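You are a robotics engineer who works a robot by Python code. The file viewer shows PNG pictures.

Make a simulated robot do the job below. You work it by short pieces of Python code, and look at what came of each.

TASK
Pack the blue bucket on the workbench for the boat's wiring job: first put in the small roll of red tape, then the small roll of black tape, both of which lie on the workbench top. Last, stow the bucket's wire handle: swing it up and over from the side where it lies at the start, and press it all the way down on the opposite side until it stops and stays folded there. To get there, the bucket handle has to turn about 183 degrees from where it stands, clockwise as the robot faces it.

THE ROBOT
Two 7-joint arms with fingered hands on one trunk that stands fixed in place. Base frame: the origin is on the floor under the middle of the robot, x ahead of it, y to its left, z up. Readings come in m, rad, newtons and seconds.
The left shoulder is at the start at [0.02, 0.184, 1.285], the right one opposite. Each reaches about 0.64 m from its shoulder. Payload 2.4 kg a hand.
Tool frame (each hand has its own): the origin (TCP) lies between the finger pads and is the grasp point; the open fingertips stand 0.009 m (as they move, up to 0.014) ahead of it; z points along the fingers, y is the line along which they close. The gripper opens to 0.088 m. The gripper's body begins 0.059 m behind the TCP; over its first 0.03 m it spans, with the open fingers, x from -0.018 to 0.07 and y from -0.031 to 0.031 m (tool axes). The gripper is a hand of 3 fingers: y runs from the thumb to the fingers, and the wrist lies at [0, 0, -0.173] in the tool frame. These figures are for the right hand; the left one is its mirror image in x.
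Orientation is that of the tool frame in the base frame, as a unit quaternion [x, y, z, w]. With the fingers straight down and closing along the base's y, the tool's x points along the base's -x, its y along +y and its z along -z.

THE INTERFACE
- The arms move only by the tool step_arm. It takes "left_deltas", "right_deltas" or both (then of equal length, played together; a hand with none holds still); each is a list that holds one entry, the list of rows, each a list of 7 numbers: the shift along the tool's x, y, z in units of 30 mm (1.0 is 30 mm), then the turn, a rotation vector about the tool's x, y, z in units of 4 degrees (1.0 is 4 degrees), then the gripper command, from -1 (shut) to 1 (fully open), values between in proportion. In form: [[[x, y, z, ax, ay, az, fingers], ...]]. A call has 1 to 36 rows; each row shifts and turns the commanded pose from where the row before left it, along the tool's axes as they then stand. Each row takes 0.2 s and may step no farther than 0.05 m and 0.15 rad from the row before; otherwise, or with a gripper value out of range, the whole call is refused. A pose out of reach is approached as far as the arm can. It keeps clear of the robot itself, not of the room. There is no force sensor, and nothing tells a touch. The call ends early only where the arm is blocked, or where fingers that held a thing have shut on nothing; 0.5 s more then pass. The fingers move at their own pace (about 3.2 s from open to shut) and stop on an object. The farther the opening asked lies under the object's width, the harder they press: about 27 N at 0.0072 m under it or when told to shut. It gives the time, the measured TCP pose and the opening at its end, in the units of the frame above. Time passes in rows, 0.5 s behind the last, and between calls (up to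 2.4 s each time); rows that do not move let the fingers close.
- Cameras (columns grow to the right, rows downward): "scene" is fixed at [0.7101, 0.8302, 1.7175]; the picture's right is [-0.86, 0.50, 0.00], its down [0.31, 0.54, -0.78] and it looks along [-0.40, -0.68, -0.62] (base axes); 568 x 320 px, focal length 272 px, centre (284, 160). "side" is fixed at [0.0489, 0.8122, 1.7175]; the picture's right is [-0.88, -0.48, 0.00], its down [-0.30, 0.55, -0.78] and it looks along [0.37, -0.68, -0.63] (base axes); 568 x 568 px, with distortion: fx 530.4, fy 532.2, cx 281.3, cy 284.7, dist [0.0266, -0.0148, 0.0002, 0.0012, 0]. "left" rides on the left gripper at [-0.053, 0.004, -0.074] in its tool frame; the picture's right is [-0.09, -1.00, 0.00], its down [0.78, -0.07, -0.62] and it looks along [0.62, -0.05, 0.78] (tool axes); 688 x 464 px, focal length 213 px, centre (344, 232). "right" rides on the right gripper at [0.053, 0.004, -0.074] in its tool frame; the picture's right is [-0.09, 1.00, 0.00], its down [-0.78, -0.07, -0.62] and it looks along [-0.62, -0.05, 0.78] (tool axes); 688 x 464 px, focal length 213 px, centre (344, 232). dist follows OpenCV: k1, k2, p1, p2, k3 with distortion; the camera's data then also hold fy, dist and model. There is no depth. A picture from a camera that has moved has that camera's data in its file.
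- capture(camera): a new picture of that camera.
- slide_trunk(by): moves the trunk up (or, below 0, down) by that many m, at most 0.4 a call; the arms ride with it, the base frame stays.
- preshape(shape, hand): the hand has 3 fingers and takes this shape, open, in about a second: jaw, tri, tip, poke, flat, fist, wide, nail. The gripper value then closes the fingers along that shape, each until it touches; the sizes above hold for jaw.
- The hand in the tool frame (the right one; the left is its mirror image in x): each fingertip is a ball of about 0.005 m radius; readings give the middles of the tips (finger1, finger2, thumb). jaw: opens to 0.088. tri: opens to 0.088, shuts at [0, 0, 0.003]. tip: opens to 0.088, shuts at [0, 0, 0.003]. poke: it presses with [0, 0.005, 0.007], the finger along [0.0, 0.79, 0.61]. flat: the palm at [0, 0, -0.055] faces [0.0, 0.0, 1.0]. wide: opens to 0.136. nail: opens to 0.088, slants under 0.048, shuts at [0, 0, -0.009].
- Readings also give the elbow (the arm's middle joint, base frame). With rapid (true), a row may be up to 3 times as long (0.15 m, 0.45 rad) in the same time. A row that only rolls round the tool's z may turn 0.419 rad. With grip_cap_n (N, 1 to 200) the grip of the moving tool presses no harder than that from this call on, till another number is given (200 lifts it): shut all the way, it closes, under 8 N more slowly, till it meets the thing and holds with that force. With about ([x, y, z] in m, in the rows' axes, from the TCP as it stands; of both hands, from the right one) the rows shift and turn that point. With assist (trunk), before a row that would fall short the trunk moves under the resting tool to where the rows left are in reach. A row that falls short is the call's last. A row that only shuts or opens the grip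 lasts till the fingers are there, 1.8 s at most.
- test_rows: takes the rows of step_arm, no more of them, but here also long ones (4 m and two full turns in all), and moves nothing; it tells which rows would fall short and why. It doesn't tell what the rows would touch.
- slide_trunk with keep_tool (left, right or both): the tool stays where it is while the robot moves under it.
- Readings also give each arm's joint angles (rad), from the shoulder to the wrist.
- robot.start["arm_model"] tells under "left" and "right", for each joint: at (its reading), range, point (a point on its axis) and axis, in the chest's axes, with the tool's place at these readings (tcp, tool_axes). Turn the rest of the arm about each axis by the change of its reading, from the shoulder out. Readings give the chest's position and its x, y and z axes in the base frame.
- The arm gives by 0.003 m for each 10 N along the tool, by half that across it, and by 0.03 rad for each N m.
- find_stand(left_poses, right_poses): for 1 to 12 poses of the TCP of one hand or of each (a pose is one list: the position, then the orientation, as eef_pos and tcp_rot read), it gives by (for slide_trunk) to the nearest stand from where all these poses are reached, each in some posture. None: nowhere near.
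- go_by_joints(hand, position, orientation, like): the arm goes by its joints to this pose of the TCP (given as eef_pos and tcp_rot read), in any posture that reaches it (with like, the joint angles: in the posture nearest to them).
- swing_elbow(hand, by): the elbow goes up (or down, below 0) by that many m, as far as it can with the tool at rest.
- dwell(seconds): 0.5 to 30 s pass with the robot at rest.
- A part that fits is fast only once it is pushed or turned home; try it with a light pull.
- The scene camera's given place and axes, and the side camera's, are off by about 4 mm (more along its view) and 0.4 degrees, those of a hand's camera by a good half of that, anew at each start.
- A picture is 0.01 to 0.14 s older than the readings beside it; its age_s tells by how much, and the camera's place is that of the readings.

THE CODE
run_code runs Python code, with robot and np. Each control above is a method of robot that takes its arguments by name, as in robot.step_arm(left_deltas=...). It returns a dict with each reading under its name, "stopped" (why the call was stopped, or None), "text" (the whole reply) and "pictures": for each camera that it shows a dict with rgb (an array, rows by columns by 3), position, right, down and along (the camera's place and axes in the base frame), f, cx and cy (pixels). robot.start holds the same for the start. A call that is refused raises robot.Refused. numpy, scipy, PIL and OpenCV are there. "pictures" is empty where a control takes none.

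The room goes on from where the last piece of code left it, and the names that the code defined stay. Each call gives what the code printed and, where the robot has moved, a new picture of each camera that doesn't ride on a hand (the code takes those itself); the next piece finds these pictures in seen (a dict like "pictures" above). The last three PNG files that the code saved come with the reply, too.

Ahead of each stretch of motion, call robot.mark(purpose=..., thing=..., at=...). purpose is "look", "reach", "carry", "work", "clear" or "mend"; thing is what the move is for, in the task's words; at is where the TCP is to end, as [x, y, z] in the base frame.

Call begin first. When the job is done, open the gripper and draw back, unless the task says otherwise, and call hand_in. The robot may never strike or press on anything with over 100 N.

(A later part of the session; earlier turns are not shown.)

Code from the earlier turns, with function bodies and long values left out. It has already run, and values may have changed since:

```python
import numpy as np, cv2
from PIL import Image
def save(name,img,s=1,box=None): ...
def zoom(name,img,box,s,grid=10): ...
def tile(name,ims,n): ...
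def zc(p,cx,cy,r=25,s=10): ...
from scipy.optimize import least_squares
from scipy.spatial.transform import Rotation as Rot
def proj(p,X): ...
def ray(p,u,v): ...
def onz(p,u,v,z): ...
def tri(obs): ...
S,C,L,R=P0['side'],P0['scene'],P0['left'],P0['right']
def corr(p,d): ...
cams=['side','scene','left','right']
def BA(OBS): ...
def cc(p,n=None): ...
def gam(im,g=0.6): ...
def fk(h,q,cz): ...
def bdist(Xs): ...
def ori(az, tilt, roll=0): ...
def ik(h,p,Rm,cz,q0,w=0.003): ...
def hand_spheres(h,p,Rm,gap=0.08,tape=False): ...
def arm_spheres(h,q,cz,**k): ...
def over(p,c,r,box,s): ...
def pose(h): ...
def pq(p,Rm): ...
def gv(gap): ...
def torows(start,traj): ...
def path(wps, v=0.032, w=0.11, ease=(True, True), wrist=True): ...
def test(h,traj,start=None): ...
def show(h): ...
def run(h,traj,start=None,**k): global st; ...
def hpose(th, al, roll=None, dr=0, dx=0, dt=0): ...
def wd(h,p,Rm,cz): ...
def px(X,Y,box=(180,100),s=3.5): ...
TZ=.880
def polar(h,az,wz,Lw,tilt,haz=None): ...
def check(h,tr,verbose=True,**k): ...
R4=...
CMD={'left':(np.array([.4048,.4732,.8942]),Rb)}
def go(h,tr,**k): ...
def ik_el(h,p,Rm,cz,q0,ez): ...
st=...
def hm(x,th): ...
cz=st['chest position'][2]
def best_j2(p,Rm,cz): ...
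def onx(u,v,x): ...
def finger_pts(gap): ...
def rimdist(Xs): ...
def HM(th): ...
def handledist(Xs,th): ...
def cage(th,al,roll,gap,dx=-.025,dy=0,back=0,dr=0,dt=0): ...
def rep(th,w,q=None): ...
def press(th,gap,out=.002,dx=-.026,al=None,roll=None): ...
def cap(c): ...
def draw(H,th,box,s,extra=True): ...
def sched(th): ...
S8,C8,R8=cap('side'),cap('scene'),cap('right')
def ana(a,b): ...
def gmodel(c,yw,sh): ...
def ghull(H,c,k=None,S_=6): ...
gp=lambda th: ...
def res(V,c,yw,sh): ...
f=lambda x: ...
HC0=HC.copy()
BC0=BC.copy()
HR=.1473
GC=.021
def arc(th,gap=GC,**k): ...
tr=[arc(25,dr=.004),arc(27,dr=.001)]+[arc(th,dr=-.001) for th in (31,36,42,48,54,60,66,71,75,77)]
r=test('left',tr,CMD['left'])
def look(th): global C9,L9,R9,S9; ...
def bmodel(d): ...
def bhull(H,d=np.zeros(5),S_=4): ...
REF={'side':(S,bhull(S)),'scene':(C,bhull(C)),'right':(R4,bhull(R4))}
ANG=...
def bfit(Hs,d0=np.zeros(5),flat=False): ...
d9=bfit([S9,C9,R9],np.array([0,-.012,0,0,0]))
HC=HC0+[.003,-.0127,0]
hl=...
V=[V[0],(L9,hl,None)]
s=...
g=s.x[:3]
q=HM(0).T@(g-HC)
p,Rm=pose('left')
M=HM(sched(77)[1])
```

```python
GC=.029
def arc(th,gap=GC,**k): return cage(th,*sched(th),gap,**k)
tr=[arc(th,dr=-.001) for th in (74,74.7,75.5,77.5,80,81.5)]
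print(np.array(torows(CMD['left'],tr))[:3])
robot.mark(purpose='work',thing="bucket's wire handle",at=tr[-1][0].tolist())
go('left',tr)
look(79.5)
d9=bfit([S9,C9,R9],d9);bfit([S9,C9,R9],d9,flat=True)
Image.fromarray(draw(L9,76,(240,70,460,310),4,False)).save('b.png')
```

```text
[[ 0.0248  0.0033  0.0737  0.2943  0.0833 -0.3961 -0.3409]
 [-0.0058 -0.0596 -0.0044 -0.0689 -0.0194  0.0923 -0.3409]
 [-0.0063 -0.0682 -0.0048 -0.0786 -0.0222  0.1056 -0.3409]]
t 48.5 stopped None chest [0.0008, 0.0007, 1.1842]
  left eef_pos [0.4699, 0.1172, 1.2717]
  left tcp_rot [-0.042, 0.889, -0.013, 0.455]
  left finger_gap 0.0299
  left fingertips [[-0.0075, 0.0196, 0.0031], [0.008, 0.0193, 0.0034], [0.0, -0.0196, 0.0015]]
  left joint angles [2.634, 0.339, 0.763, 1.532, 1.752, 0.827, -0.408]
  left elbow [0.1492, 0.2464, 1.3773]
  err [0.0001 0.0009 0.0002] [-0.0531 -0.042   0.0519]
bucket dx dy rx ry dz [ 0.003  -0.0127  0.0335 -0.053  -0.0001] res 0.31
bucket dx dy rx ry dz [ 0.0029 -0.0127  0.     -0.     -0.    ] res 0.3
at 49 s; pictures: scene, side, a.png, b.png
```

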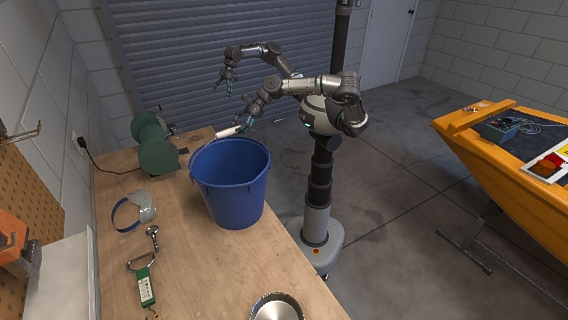

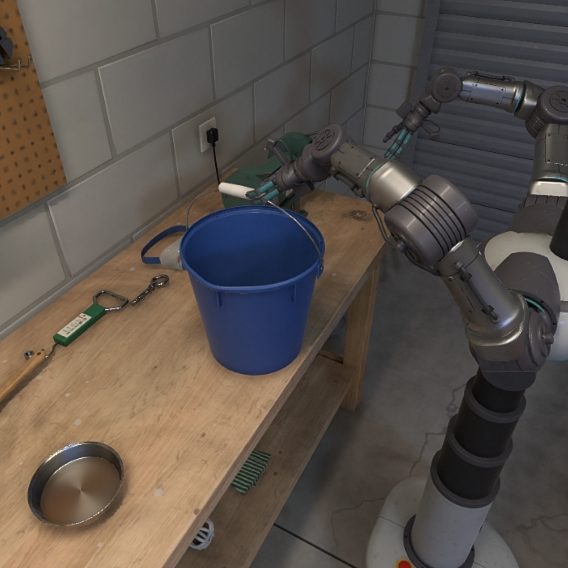

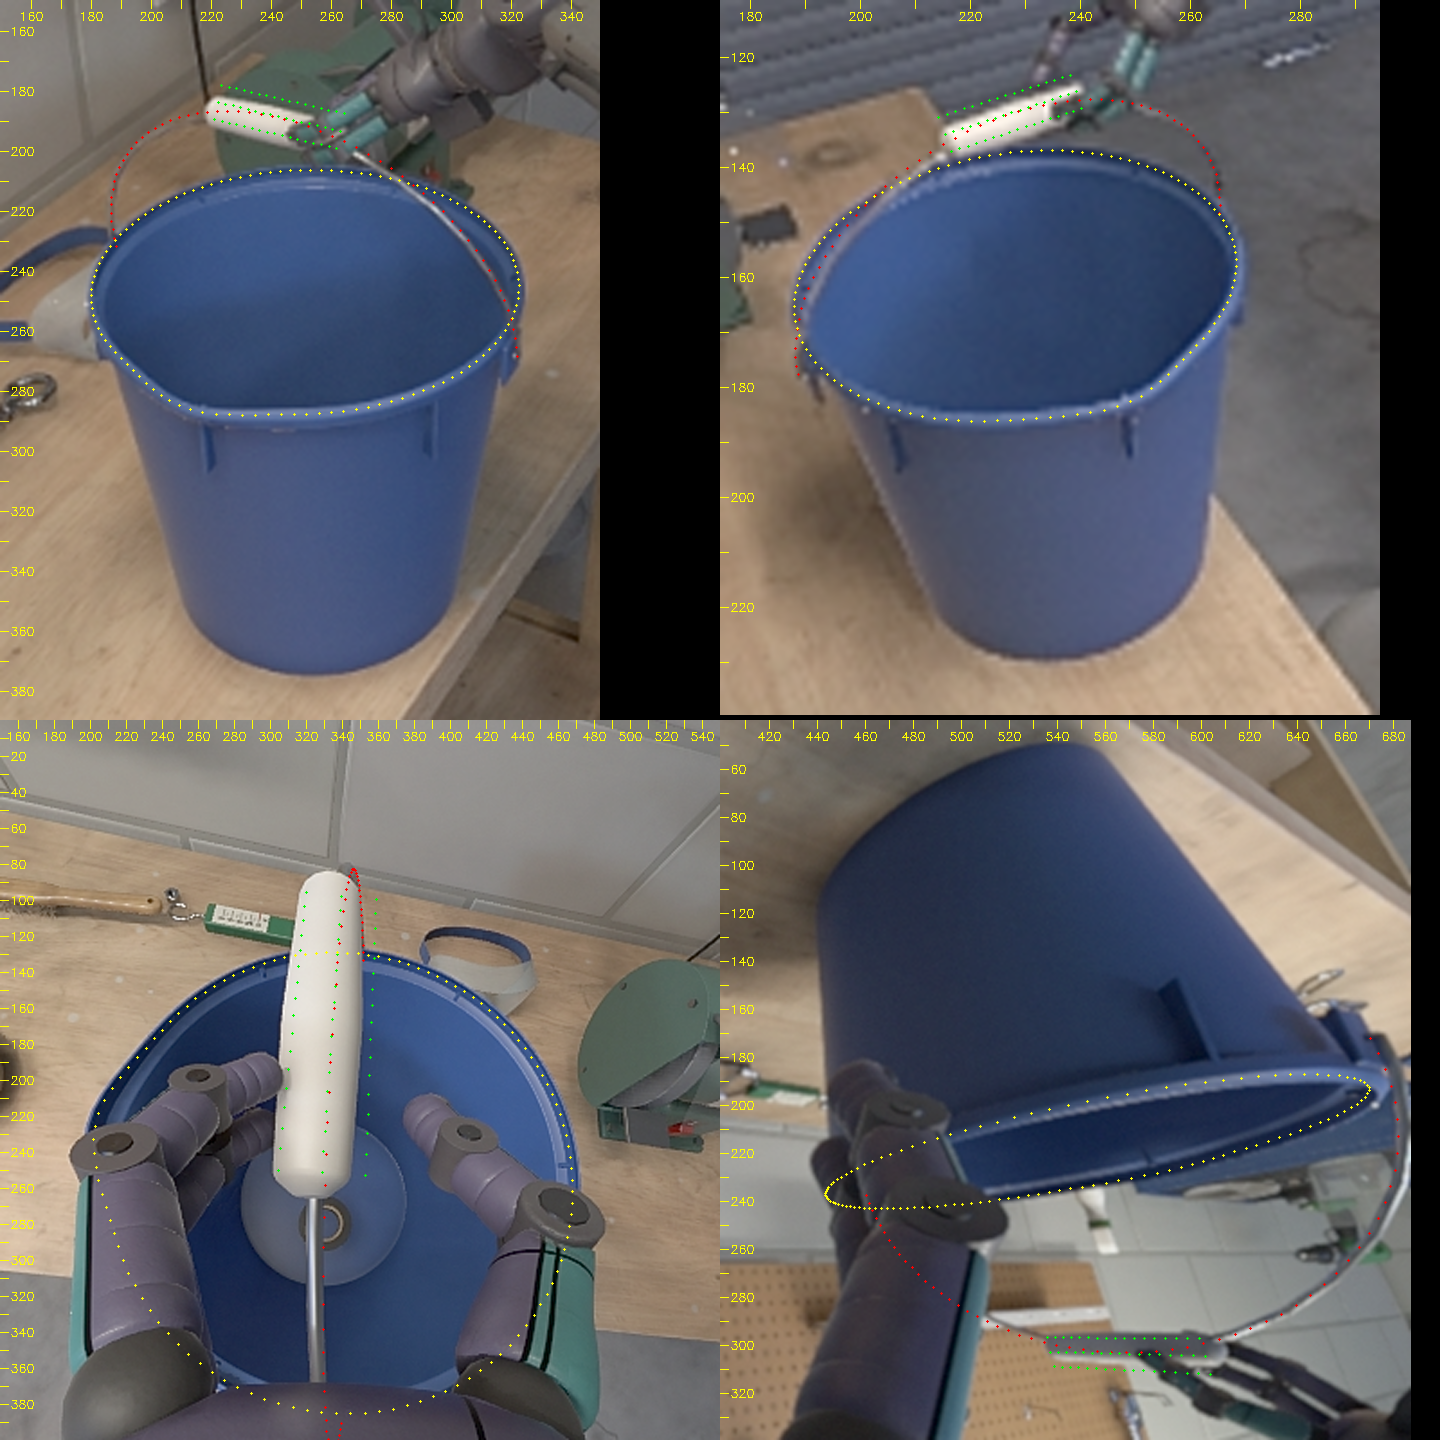

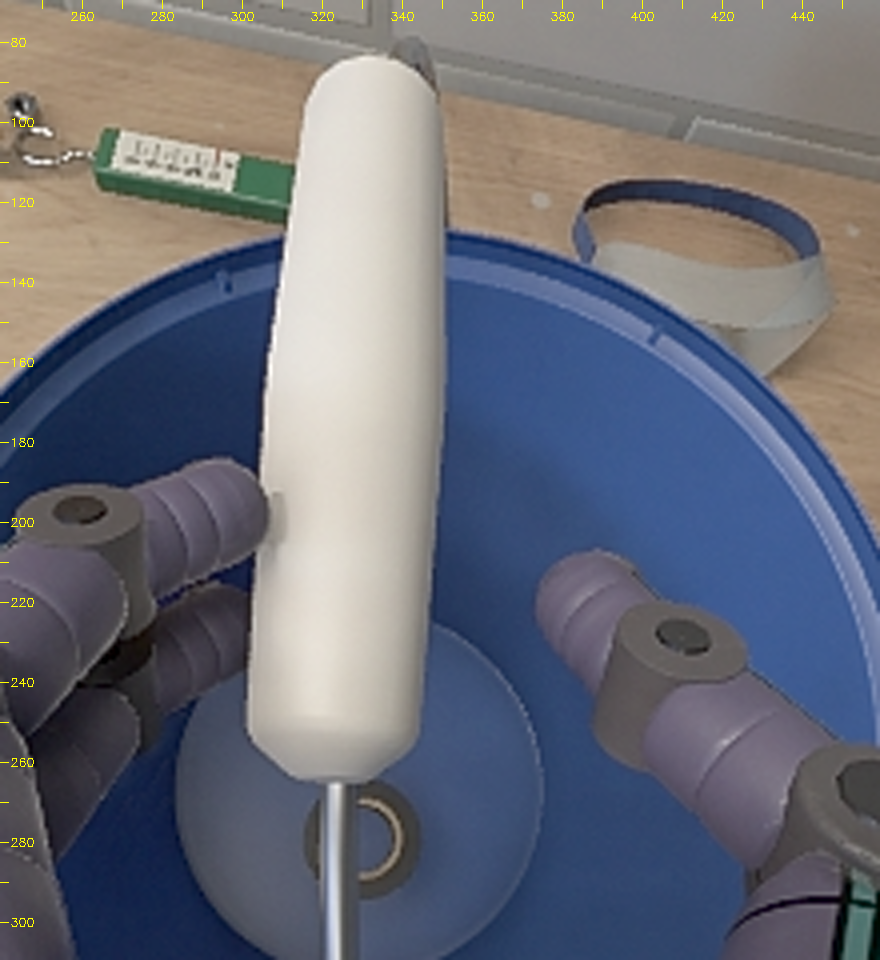

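```python
tr=[arc(th,dr=-.001) for th in (83,86,90,94,98,102,106,110,114,118,122,125,127)]
r=test('left',tr,CMD['left'])
if 'every row is in reach' in r['text']:
    robot.mark(purpose='work',thing="bucket's wire handle",at=tr[-1][0].tolist())
    go('left',tr)
    look(124)
    d9=bfit([S9,C9,R9],d9);bfit([S9,C9,R9],d9,flat=True)
    Image.fromarray(draw(L9,76,(240,70,460,310),4,False)).save('b.png')
```

```text
every row is in reach
left fingertips at the last pose, as now bent (base frame): [[0.482, 0.025, 1.255], [0.473, 0.029, 1.242], [0.479, -0.011, 1.235]]
t 51.6 stopped None chest [0.0008, 0.0006, 1.1847]
  left eef_pos [0.4766, 0.0063, 1.2425]
  left tcp_rot [0.059, 0.858, 0.174, 0.48]
  left finger_gap 0.0301
  left fingertips [[-0.0075, 0.0196, 0.0031], [0.008, 0.0193, 0.0034], [0.0001, -0.0209, 0.0018]]
  left joint angles [2.508, -0.206, 0.747, 1.237, 1.707, 1.021, -0.403]
  left elbow [0.1726, 0.1192, 1.3605]
  err [ 0.0001  0.0002 -0.0008] [-0.3761 -0.0888 -0.163 ]
bucket dx dy rx ry dz [ 0.0029 -0.0123  0.454   0.0673  0.    ] res 0.14
bucket dx dy rx ry dz [ 0.0029 -0.013   0.     -0.      0.    ] res 0.15
at 52 s; pictures: scene, side, a.png, b.png
```

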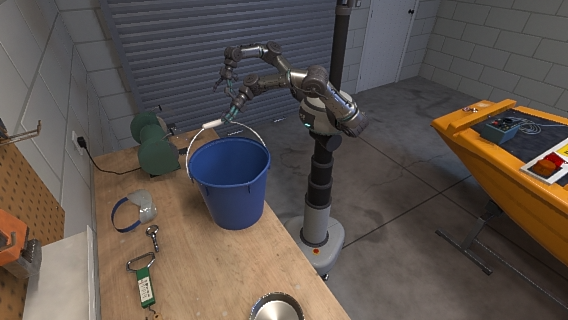

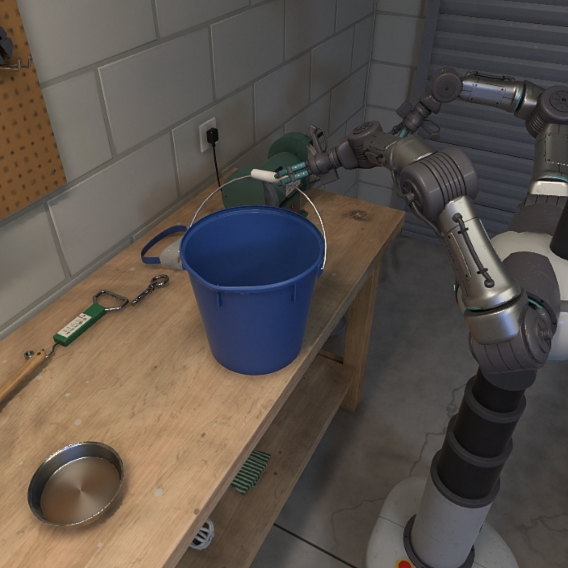

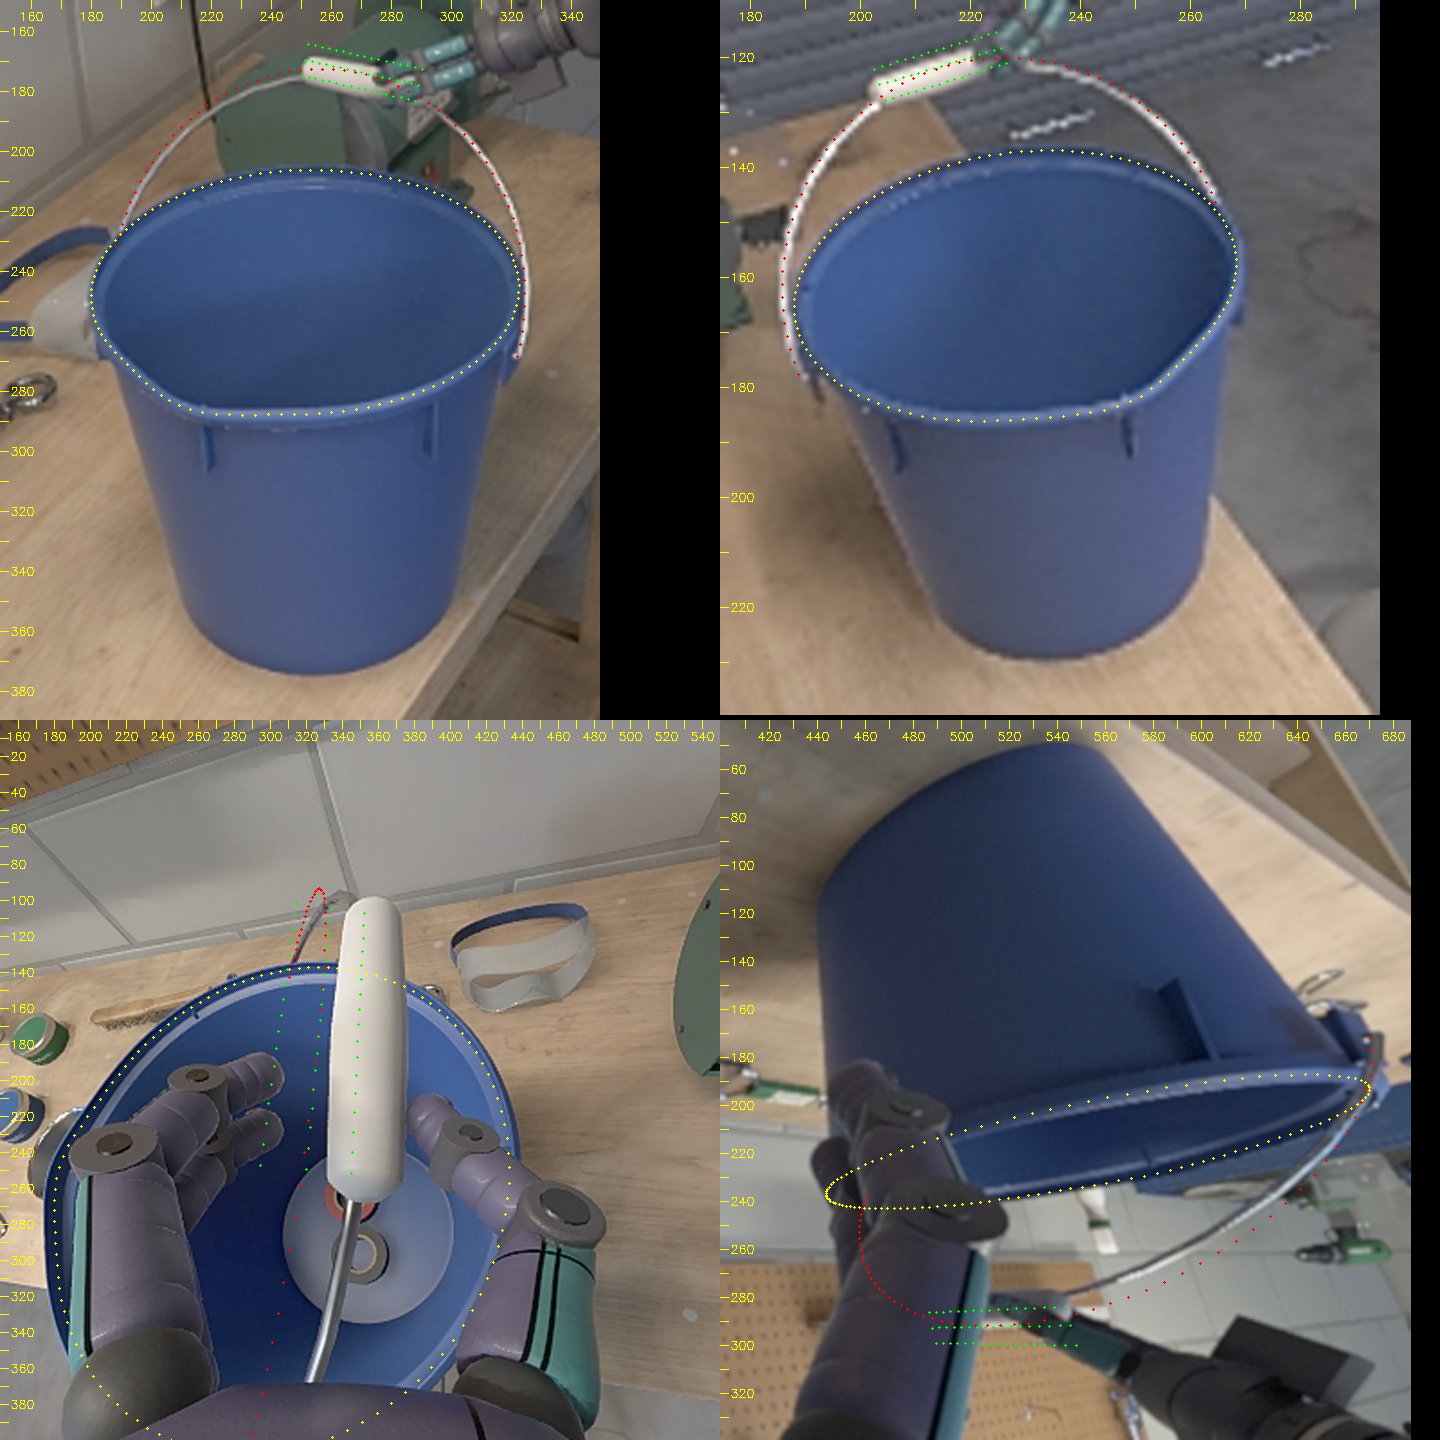

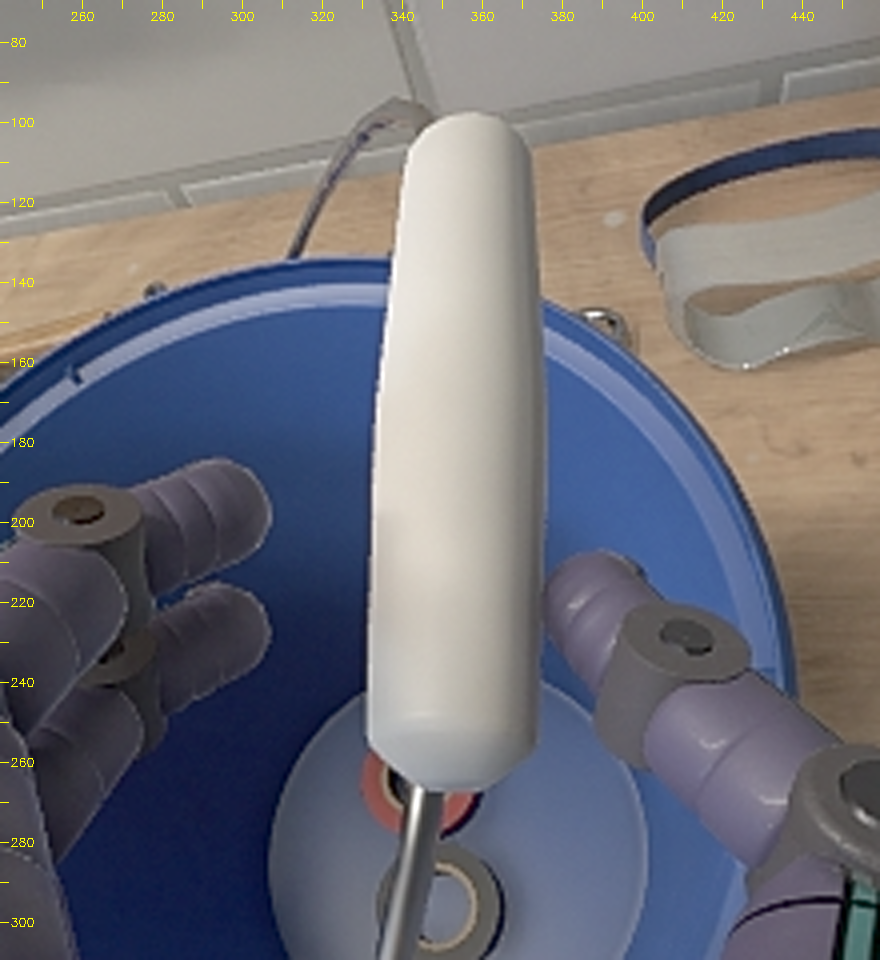

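```python
HC=HC0+[.002,-.0130,0];BC=BC0+[.002,-.0130]
def sched2(th): return np.interp(th,[129,183],[59,66]),np.interp(th,[129,183],[110.7,134])
def onthumb(th,gap,out=.002,dx=-.025):
    p,Rm=hpose(th,*sched2(th),dx=dx,dr=out,dt=.0138)
    return p-Rm@np.array([0,-(gap/2+.0055),.002]),Rm,gv(gap)
p,Rm=pose('left');q=HM(0).T@(p+Rm@np.array(st['left_fingertips'][2])-HC);print('thumb now',q[0],np.hypot(q[1],q[2])-HR,np.degrees(np.arctan2(q[2],q[1]))-np.degrees(.0138/HR))
ths=[131.5,135,140,145,150,155,160,165,170,174,177.5,180,182,183]
gaps=[.029,.029,.029,.029,.029,.033,.038,.043,.048,.052,.052,.052,.052,.052]
outs=[.0035,.0025]+[.002]*12
trD=[onthumb(a,b,c) for a,b,c in zip(ths,gaps,outs)]
q=np.array(st['left_joint angles'])
for th,w in zip(ths,trD):
    q,e=ik('left',w[0],w[1],cz,q);rep(min(th,180.5),w,q)
def fing(out,up,gap,dx=-.024,al=66,roll=134):
    p,Rm=hpose(180.5,al,roll,dx=dx,dr=out,dt=-up)
    return p-Rm@np.array([.008,gap/2+.0055,.003]),Rm,gv(gap)
w=trD[-1];print(HM(180.5).T@(w[0]+w[1]@[.008,.0315,.003]-HC)-[0,HR,0])
trP=[fing(-.040,.025,.050,-.028),fing(-.028,.029,.045,-.027),fing(-.014,.030,.04,-.026),fing(-.003,.028,.035,-.025),fing(.001,.023,.03),fing(.001,.018,.03),fing(.001,.014,.03),fing(.001,.010,.03)]
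for w in trP:
    q,e=ik('left',w[0],w[1],cz,q);rep(180.5,w,q)
r=test('left',trD+trP,CMD['left'])
```

```text
thumb now -0.024850852836804615 0.00580410098838785 129.16714113758678
th  131.5 gap 0.029 rim [105.8 115.9  81.8] grip [12.3 11.3 -0.7] [0 0 0] wire [24.7 32.2 20.2] body 92 27 wd 0.406 [ 2.5  -0.23  0.74  1.23  1.7   1.02 -0.4 ]
th  135.0 gap 0.029 rim [ 97.5 107.2  73.4] grip [13.2 11.5 -0.9] [0 0 0] wire [24.5 31.5 19.3] body 84 25 wd 0.407 [ 2.48 -0.26  0.73  1.23  1.68  1.02 -0.39]
th  140.0 gap 0.029 rim [85.7 95.2 62. ] grip [13.9 11.7 -0.9] [0 0 0] wire [24.1 30.8 18.7] body 74 23 wd 0.408 [ 2.46 -0.3   0.71  1.21  1.66  1.03 -0.37]
th  145.0 gap 0.029 rim [73.9 83.1 50.7] grip [14.4 11.9 -0.9] [0 0 0] wire [23.8 30.2 18.4] body 64 21 wd 0.410 [ 2.43 -0.35  0.7   1.19  1.65  1.04 -0.36]
th  150.0 gap 0.029 rim [62.  70.9 39.3] grip [14.9 12.1 -0.9] [0 0 0] wire [23.4 29.6 18.1] body 54 20 wd 0.412 [ 2.4  -0.39  0.68  1.17  1.63  1.05 -0.35]
th  155.0 gap 0.033 rim [53.6 61.8 27.9] grip [19.1 16.4 -0.9] [0 0 0] wire [25.9 32.  17.4] body 45 18 wd 0.412 [ 2.36 -0.4   0.69  1.17  1.57  1.08 -0.34]
th  160.0 gap 0.038 rim [46.6 53.7 17.2] grip [24.3 21.7 -0.8] [0 0 0] wire [26.9 35.3 16.5] body 36 16 wd 0.412 [ 2.31 -0.4   0.71  1.17  1.49  1.12 -0.33]
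th  165.0 gap 0.043 rim [40.5 46.2  8.8] grip [29.5 27.  -0.8] [0 0 0] wire [27.1 37.2 15.6] body 28 13 wd 0.412 [ 2.27 -0.4   0.73  1.18  1.42  1.16 -0.32]
th  170.0 gap 0.048 rim [32.9 39.4  7.5] grip [34.8 32.4 -0.8] [0 0 0] wire [27.2 37.6 14.7] body 20 11 wd 0.411 [ 2.23 -0.4   0.74  1.18  1.35  1.2  -0.31]
th  174.0 gap 0.052 rim [24.5 34.9 11.1] grip [39.  36.7 -0.8] [0 0 1] wire [26.8 37.7 13.8] body 16 9 wd 0.410 [ 2.19 -0.4   0.75  1.19  1.3   1.22 -0.3 ]
th  177.5 gap 0.052 rim [16.2 27.5 11.6] grip [39.4 37.  -0.9] [0 0 1] wire [25.4 36.6 13.5] body 14 8 wd 0.410 [ 2.16 -0.4   0.75  1.19  1.25  1.25 -0.3 ]
th  180.0 gap 0.052 rim [10.3 21.4 13.8] grip [39.7 37.2 -0.9] [0 0 1] wire [24.4 35.7 13.4] body 14 7 wd 0.410 [ 2.13 -0.4   0.76  1.19  1.22  1.26 -0.3 ]
th  180.5 gap 0.052 rim [ 5.6 16.6 16.7] grip [38.5 35.   2.8] [0 0 1] wire [20.5 31.8 15.4] body 13 5 wd 0.410 [ 2.11 -0.4   0.76  1.19  1.2   1.28 -0.29]
th  180.5 gap 0.052 rim [ 3.2 14.1 18.3] grip [37.7 33.6  5.3] [0 0 2] wire [18.  29.3 17. ] body 12 4 wd 0.410 [ 2.1  -0.4   0.76  1.19  1.19  1.28 -0.29]
[-0.0273 -0.0498 -0.0175]
th  180.5 gap 0.050 rim [12.4 17.5 20. ] grip [32.2 31.5 -0.1] [0 0 0] wire [27.4 38.7 19.4] body 20 14 wd 0.416 [ 2.08 -0.4   0.82  1.14  1.16  1.32 -0.36]
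th  180.5 gap 0.045 rim [10.6 15.9 26.3] grip [25.3 28.5  3.2] [0 0 0] wire [33.9 43.5 25.9] body 28 23 wd 0.424 [ 2.01 -0.4   0.91  1.05  1.08  1.38 -0.44]
th  180.5 gap 0.040 rim [ 5.8 18.  36. ] grip [18.1 25.8 13. ] [0 0 0] wire [32.6 44.6 35.9] body 38 33 wd 0.434 [ 1.89 -0.4   1.08  0.94  0.91  1.46 -0.55]
th  180.5 gap 0.035 rim [ 7.9 21.8 42.3] grip [13.2 24.2 20.4] [0 0 0] wire [30.7 44.7 46. ] body 45 39 wd 0.441 [ 1.73 -0.4   1.34  0.85  0.6   1.54 -0.7 ]
th  180.5 gap 0.030 rim [ 8.  21.3 43. ] grip [ 8.  20.4 20.8] [0 0 0] wire [26.5 43.6 46.6] body 46 40 wd 0.444 [ 1.63 -0.4   1.49  0.83  0.41  1.57 -0.77]
th  180.5 gap 0.030 rim [ 6.4 18.6 43.9] grip [ 3.  15.7 21.1] [0 0 0] wire [21.5 38.9 46.8] body 46 38 wd 0.444 [ 1.59 -0.4   1.54  0.82  0.34  1.58 -0.79]
th  180.5 gap 0.030 rim [ 5.5 17.  44.3] grip [-1.  12.  21.9] [0 0 0] wire [17.6 35.3 47.3] body 46 37 wd 0.444 [ 1.56 -0.4   1.56  0.82  0.3   1.58 -0.8 ]
th  180.5 gap 0.030 rim [ 4.8 15.7 45. ] grip [-5.   8.4 23. ] [0 0 0] wire [13.8 31.6 48.1] body 45 37 wd 0.444 [ 1.55 -0.4   1.56  0.82  0.28  1.58 -0.8 ]
every row is in reach
left fingertips at the last pose, as now bent (base frame): [[0.49, -0.062, 1.144], [0.483, -0.053, 1.133], [0.487, -0.087, 1.11]]
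at 52 s; pictures: scene, side
```

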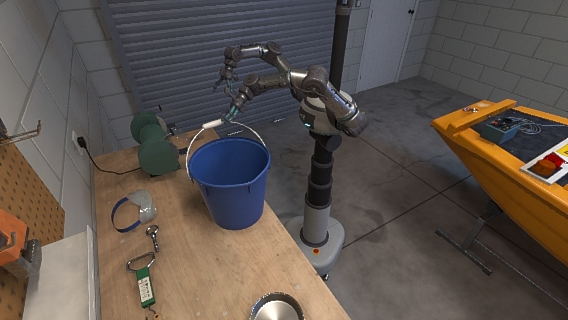

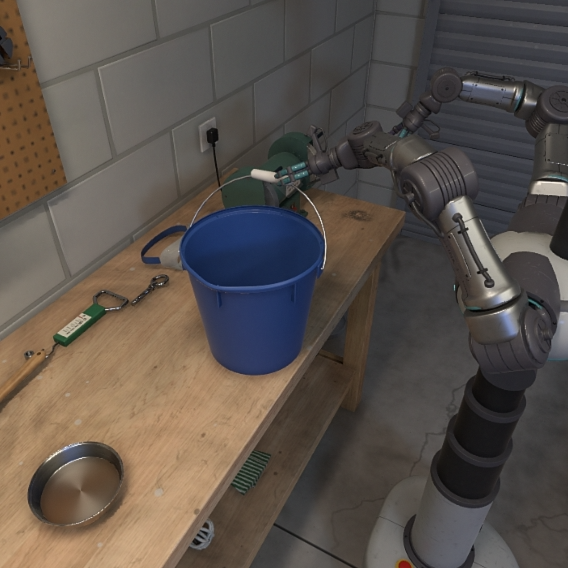

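```python
def sched2(th): return np.interp(th,[129,183],[59,61]),np.interp(th,[129,183],[110.7,134])
ths=[131.5,135,140,145,150,155,160,165,169.5,173.5,177,179.5,181]
gaps=[.029,.029,.029,.029,.034,.039,.044,.049,.054,.054,.054,.054,.054]
outs=[.0045,.0035]+[.003]*9+[.004,.006]
trD=[onthumb(a,b,c) for a,b,c in zip(ths,gaps,outs)]
q=np.array(st['left_joint angles'])
for th,w in zip(ths,trD):
    q,e=ik('left',w[0],w[1],cz,q);rep(min(th,180.5),w,q)
r=test('left',trD,CMD['left'])
if 'every row is in reach' in r['text']:
    robot.mark(purpose='work',thing="bucket's wire handle",at=trD[-1][0].tolist())
    go('left',trD)
    look(180.5)
    d9=bfit([S9,C9,R9],d9);bfit([S9,C9,R9],d9,flat=True)
    Image.fromarray(draw(L9,180.5,(200,70,480,400),3.6)).save('b.png')
```

```text
th  131.5 gap 0.029 rim [106.2 116.2  82.5] grip [11.7 11.2 -0.5] [0 0 0] wire [24.7 32.5 20.9] body 93 28 wd 0.407 [ 2.49 -0.23  0.74  1.22  1.7   1.02 -0.41]
th  135.0 gap 0.029 rim [ 97.8 107.5  74.2] grip [12.5 11.3 -0.7] [0 0 0] wire [24.4 31.8 20. ] body 86 26 wd 0.409 [ 2.47 -0.26  0.74  1.21  1.69  1.03 -0.41]
th  140.0 gap 0.029 rim [85.9 95.4 62.8] grip [13.2 11.4 -0.8] [0 0 0] wire [24.  31.  19.5] body 76 25 wd 0.412 [ 2.45 -0.3   0.72  1.18  1.69  1.05 -0.41]
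th  145.0 gap 0.029 rim [74.  83.2 51.4] grip [13.6 11.5 -0.7] [0 0 0] wire [23.6 30.5 19.2] body 67 24 wd 0.415 [ 2.41 -0.35  0.71  1.15  1.68  1.06 -0.41]
th  150.0 gap 0.034 rim [66.2 74.8 39.9] grip [18.7 16.6 -0.7] [0 0 0] wire [27.3 33.5 18.4] body 58 22 wd 0.416 [ 2.39 -0.38  0.69  1.13  1.66  1.08 -0.41]
th  155.0 gap 0.039 rim [58.8 66.6 28.5] grip [23.8 21.8 -0.7] [0 0 0] wire [30.2 36.7 17.6] body 49 21 wd 0.418 [ 2.35 -0.4   0.7   1.12  1.62  1.1  -0.41]
th  160.0 gap 0.044 rim [51.8 58.7 17.8] grip [29.1 27.1 -0.7] [0 0 0] wire [31.2 40.  16.8] body 41 19 wd 0.419 [ 2.3  -0.4   0.73  1.11  1.55  1.15 -0.4 ]
th  165.0 gap 0.049 rim [45.7 51.3  9.7] grip [34.3 32.4 -0.6] [0 0 0] wire [31.7 41.4 15.9] body 33 17 wd 0.419 [ 2.25 -0.4   0.75  1.1   1.48  1.2  -0.4 ]
th  169.5 gap 0.054 rim [39.  45.7  8.1] grip [39.6 37.7 -0.6] [0 0 0] wire [32.2 42.1 14.6] body 26 16 wd 0.419 [ 2.21 -0.4   0.77  1.1   1.42  1.23 -0.4 ]
th  173.5 gap 0.054 rim [29.5 37.3 12.1] grip [40.  37.9 -0.7] [0 0 1] wire [31.  41.1 14.3] body 21 15 wd 0.420 [ 2.16 -0.4   0.79  1.09  1.35  1.27 -0.41]
th  177.0 gap 0.054 rim [21.2 30.6 12.3] grip [40.3 38.2 -0.8] [0 0 1] wire [29.9 40.3 14. ] body 18 14 wd 0.421 [ 2.12 -0.4   0.81  1.09  1.31  1.3  -0.41]
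th  179.5 gap 0.054 rim [15.3 25.7 15. ] grip [39.7 37.7 -0.4] [0 0 1] wire [29.2 39.8 14.7] body 18 13 wd 0.422 [ 2.08 -0.4   0.83  1.08  1.26  1.33 -0.42]
th  180.5 gap 0.054 rim [11.9 21.8 18.4] grip [37.5 35.4  1.5] [0 0 0] wire [27.9 38.4 16.9] body 19 14 wd 0.423 [ 2.05 -0.4   0.85  1.06  1.23  1.35 -0.43]
every row is in reach
left fingertips at the last pose, as now bent (base frame): [[0.485, -0.023, 1.149], [0.476, -0.014, 1.139], [0.482, -0.049, 1.116]]
t 55.3 stopped None chest [0.0009, 0.0004, 1.184]
  left eef_pos [0.4793, -0.0348, 1.1306]
  left tcp_rot [0.162, 0.807, 0.33, 0.461]
  left finger_gap 0.0535
  left fingertips [[-0.0076, 0.0318, 0.0028], [0.0079, 0.0321, 0.0036], [-0.0001, -0.0338, 0.0027]]
  left joint angles [2.042, -0.379, 0.881, 1.08, 1.19, 1.375, -0.431]
  left elbow [0.218, 0.0768, 1.2691]
  err [ 0.0003  0.0006 -0.0009] [ 0.1913 -0.038   0.015 ]
bucket dx dy rx ry dz [ 0.0028 -0.0121  0.5825 -0.021   0.0002] res 0.17
bucket dx dy rx ry dz [ 0.0028 -0.013   0.     -0.      0.    ] res 0.19
at 55 s; pictures: scene, side, a.png, b.png
```

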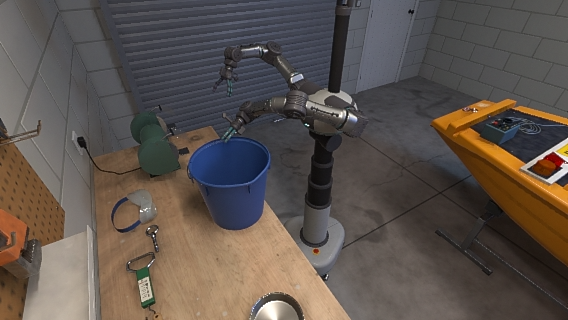

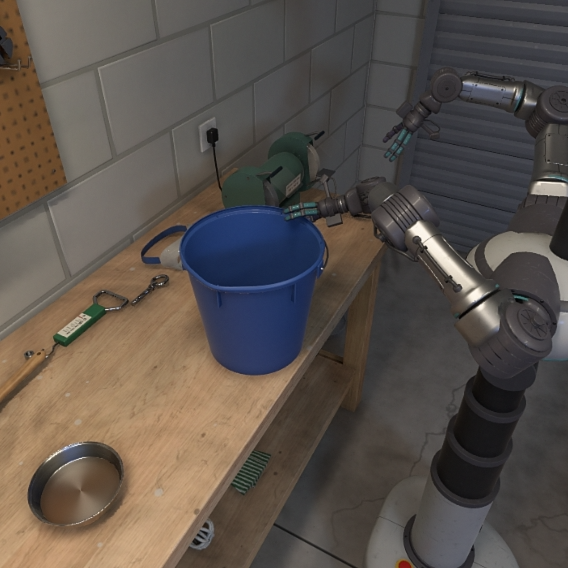

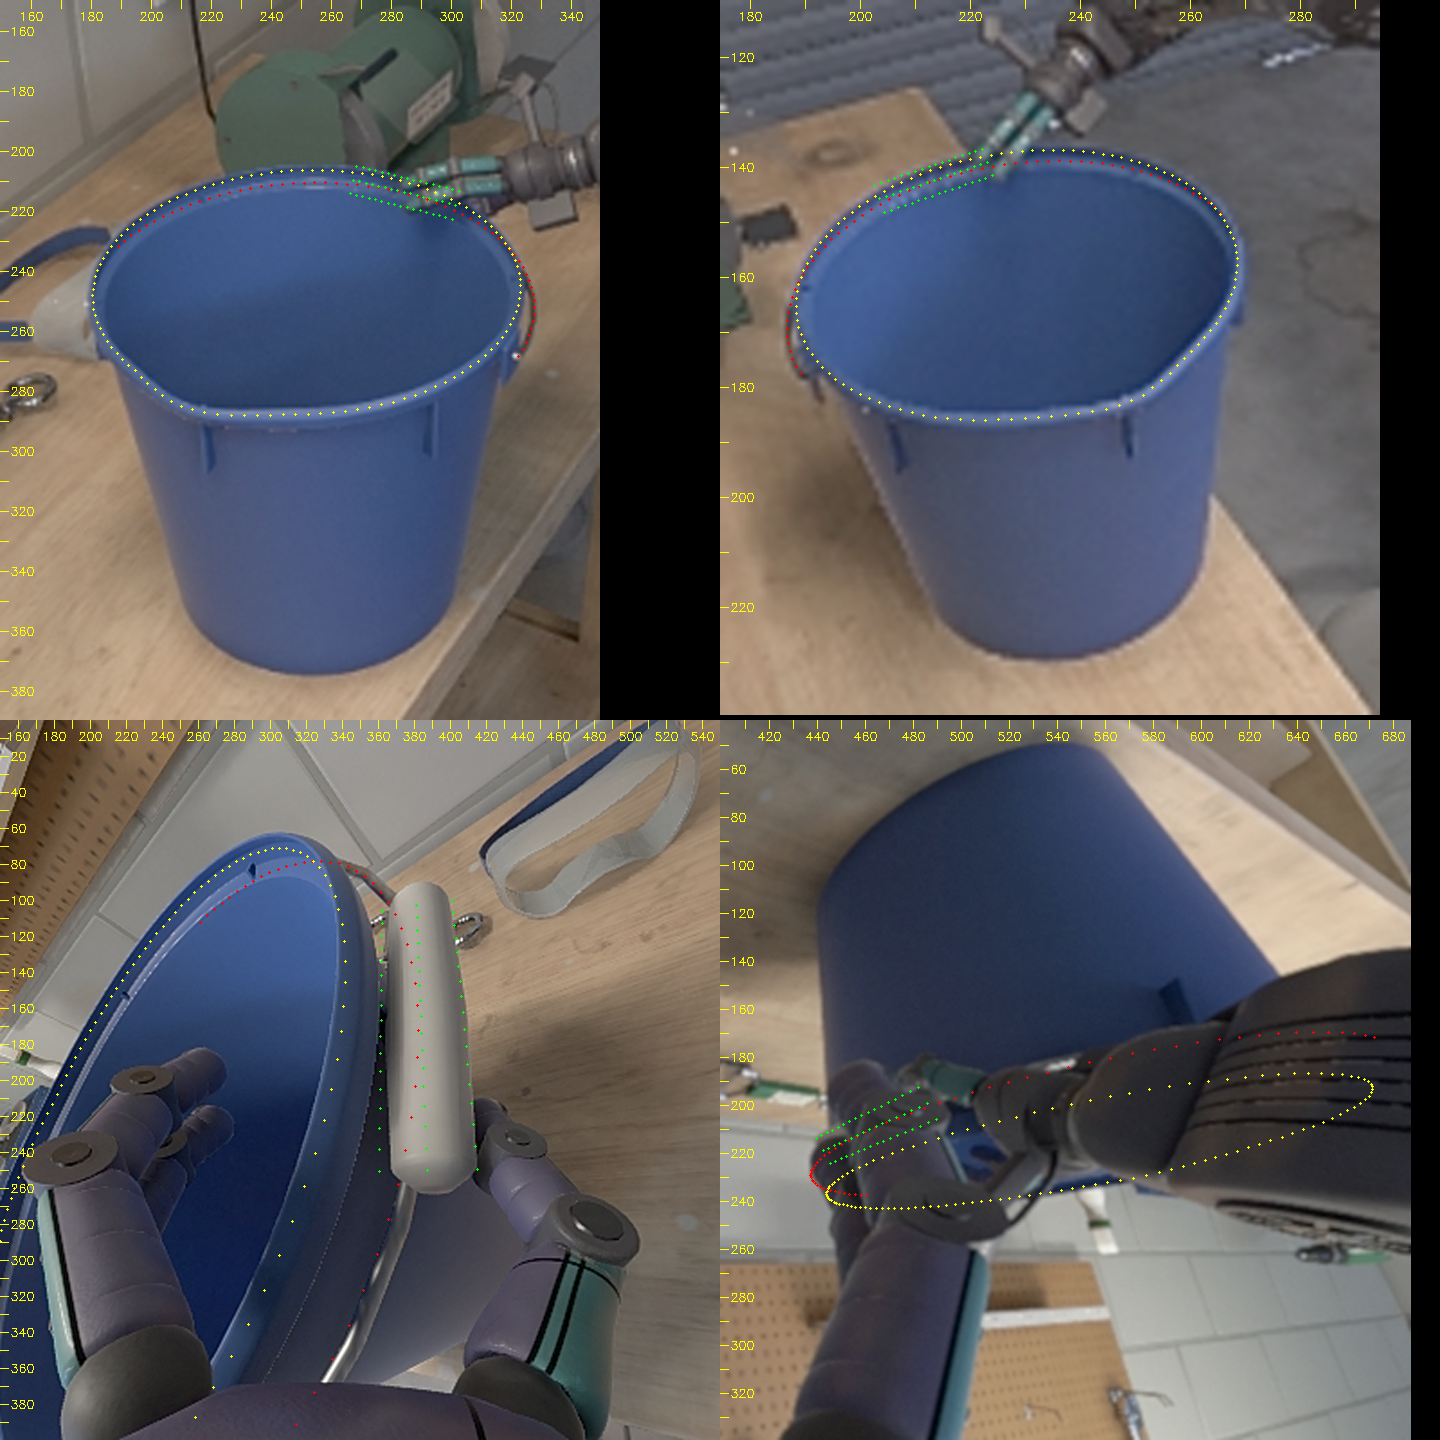

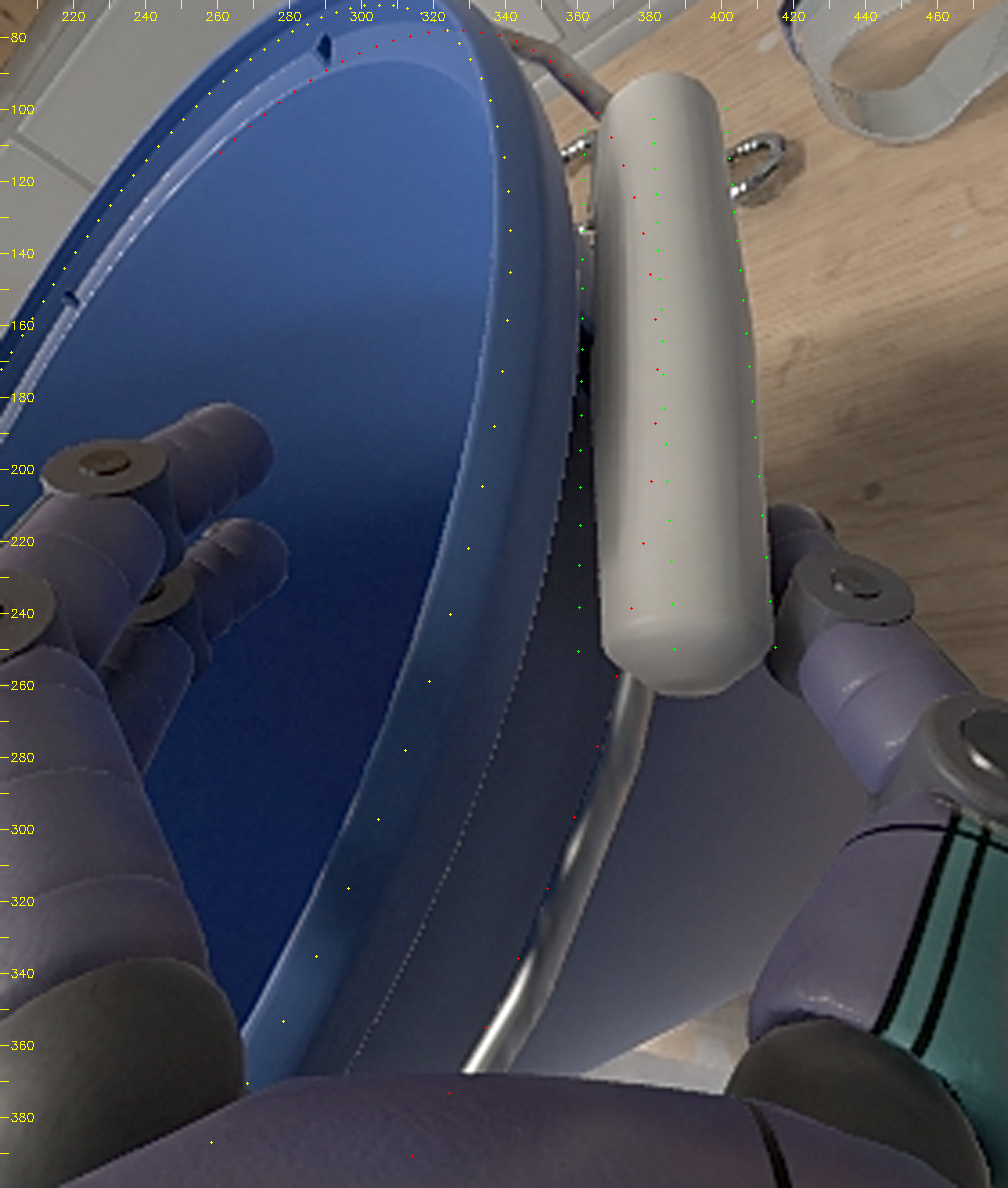

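```python
GS=[.0436,.0048,.0082,.0102]
def gfit(H,pts,box,s_,th0=181):
    hl=np.array([px(x,y,box,s_) for x,y in pts])
    s=least_squares(lambda x:res([(H,hl,None)],x[:3],x[3],GS),[*gp(th0),3.5],x_scale=[.001]*3+[1],loss='soft_l1',f_scale=.5)
    q=HM(0).T@(s.x[:3]-HC);print('grip',s.x,np.abs(s.fun).mean(),q,np.hypot(q[1],q[2]),np.degrees(np.arctan2(q[2],q[1]))%360);return s.x
L10=L9
gfit(L9,[(660,72),(625,80),(605,105),(593,200),(590,380),(597,540),(603,650),(630,680),(690,695),(740,684),(772,645),(770,520),(755,340),(735,200),(717,100),(695,78)],(200,70),3.6)
w=CMD['left'];print(HM(180.5).T@(w[0]+w[1]@[.008,.0325,.003]-HC)-[0,HR,0])
trP=[fing(-.040,.025,.054,-.028,61),fing(-.028,.030,.050,-.027,62.5),fing(-.014,.032,.045,-.026,64),fing(-.003,.030,.04,-.025,65.5),fing(.0025,.026,.035),fing(.0025,.022,.03)]
q=np.array(st['left_joint angles'])
for w in trP:
    q,e=ik('left',w[0],w[1],cz,q);rep(181,w,q)
r=test('left',trP+[fing(.0025,.006,.03)],CMD['left'])
if 'every row is in reach' in r['text']:
    robot.mark(purpose='work',thing="bucket's wire handle",at=fing(.0025,.011,.03)[0].tolist())
    go('left',trP)
    look(181)
    d9=bfit([S9,C9,R9],d9,flat=True)
    Image.fromarray(draw(L9,181,(170,70,450,400),3.6)).save('b.png')
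```

```text
grip [ 0.5071 -0.051   1.1219  4.2394] 0.211788167668282 [ 0.0004 -0.1473 -0.0031] 0.1473799828488123 181.20627964047685
[-0.028  -0.047  -0.0234]
th  181.0 gap 0.054 rim [13.8 17.6 23.5] grip [32.9 32.4  3. ] [0 0 0] wire [30.7 41.4 21.9] body 24 19 wd 0.429 [ 1.99 -0.4   0.93  1.    1.14  1.41 -0.49]
th  181.0 gap 0.050 rim [11.3 16.7 29.9] grip [27.  30.4  6.9] [0 0 0] wire [36.5 45.8 29.4] body 32 28 wd 0.434 [ 1.93 -0.4   1.03  0.94  1.01  1.45 -0.55]
th  181.0 gap 0.045 rim [ 7.8 19.6 39.8] grip [21.1 28.9 16.6] [0 0 0] wire [35.7 47.8 39.4] body 41 37 wd 0.440 [ 1.8  -0.4   1.24  0.86  0.76  1.52 -0.65]
th  181.0 gap 0.040 rim [ 9.5 23.3 46.2] grip [16.4 27.4 24. ] [0 0 0] wire [33.7 47.6 49.2] body 47 42 wd 0.444 [ 1.65 -0.4   1.48  0.83  0.44  1.58 -0.77]
th  181.0 gap 0.035 rim [10.7 24.3 48. ] grip [12.4 24.9 25.9] [0 0 0] wire [30.7 45.4 51.2] body 49 43 wd 0.446 [ 1.6  -0.4   1.56  0.83  0.33  1.58 -0.81]
th  181.0 gap 0.030 rim [ 8.9 21.9 44.8] grip [ 8.4 21.1 22.3] [0 0 0] wire [27.  44.3 48.1] body 47 41 wd 0.445 [ 1.58 -0.4   1.57  0.82  0.31  1.58 -0.81]
every row is in reach
left fingertips at the last pose, as now bent (base frame): [[0.49, -0.055, 1.148], [0.483, -0.045, 1.137], [0.489, -0.097, 1.098]]
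t 57.0 stopped None chest [0.0008, 0.0006, 1.1845]
  left eef_pos [0.4861, -0.0746, 1.1366]
  left tcp_rot [0.181, 0.782, 0.331, 0.495]
  left finger_gap 0.0336
  left fingertips [[-0.0079, 0.0226, 0.003], [0.008, 0.0215, 0.0035], [0.0001, -0.0221, 0.0029]]
  left joint angles [1.58, -0.407, 1.574, 0.81, 0.298, 1.58, -0.819]
  left elbow [0.2315, 0.0668, 1.1859]
  err [ 0.0013  0.0012 -0.001 ] [-0.08   -0.1383  0.2267]
bucket dx dy rx ry dz [ 0.0029 -0.0131  0.     -0.      0.    ] res 0.16
at 57 s; pictures: scene, side, a.png, b.png
```

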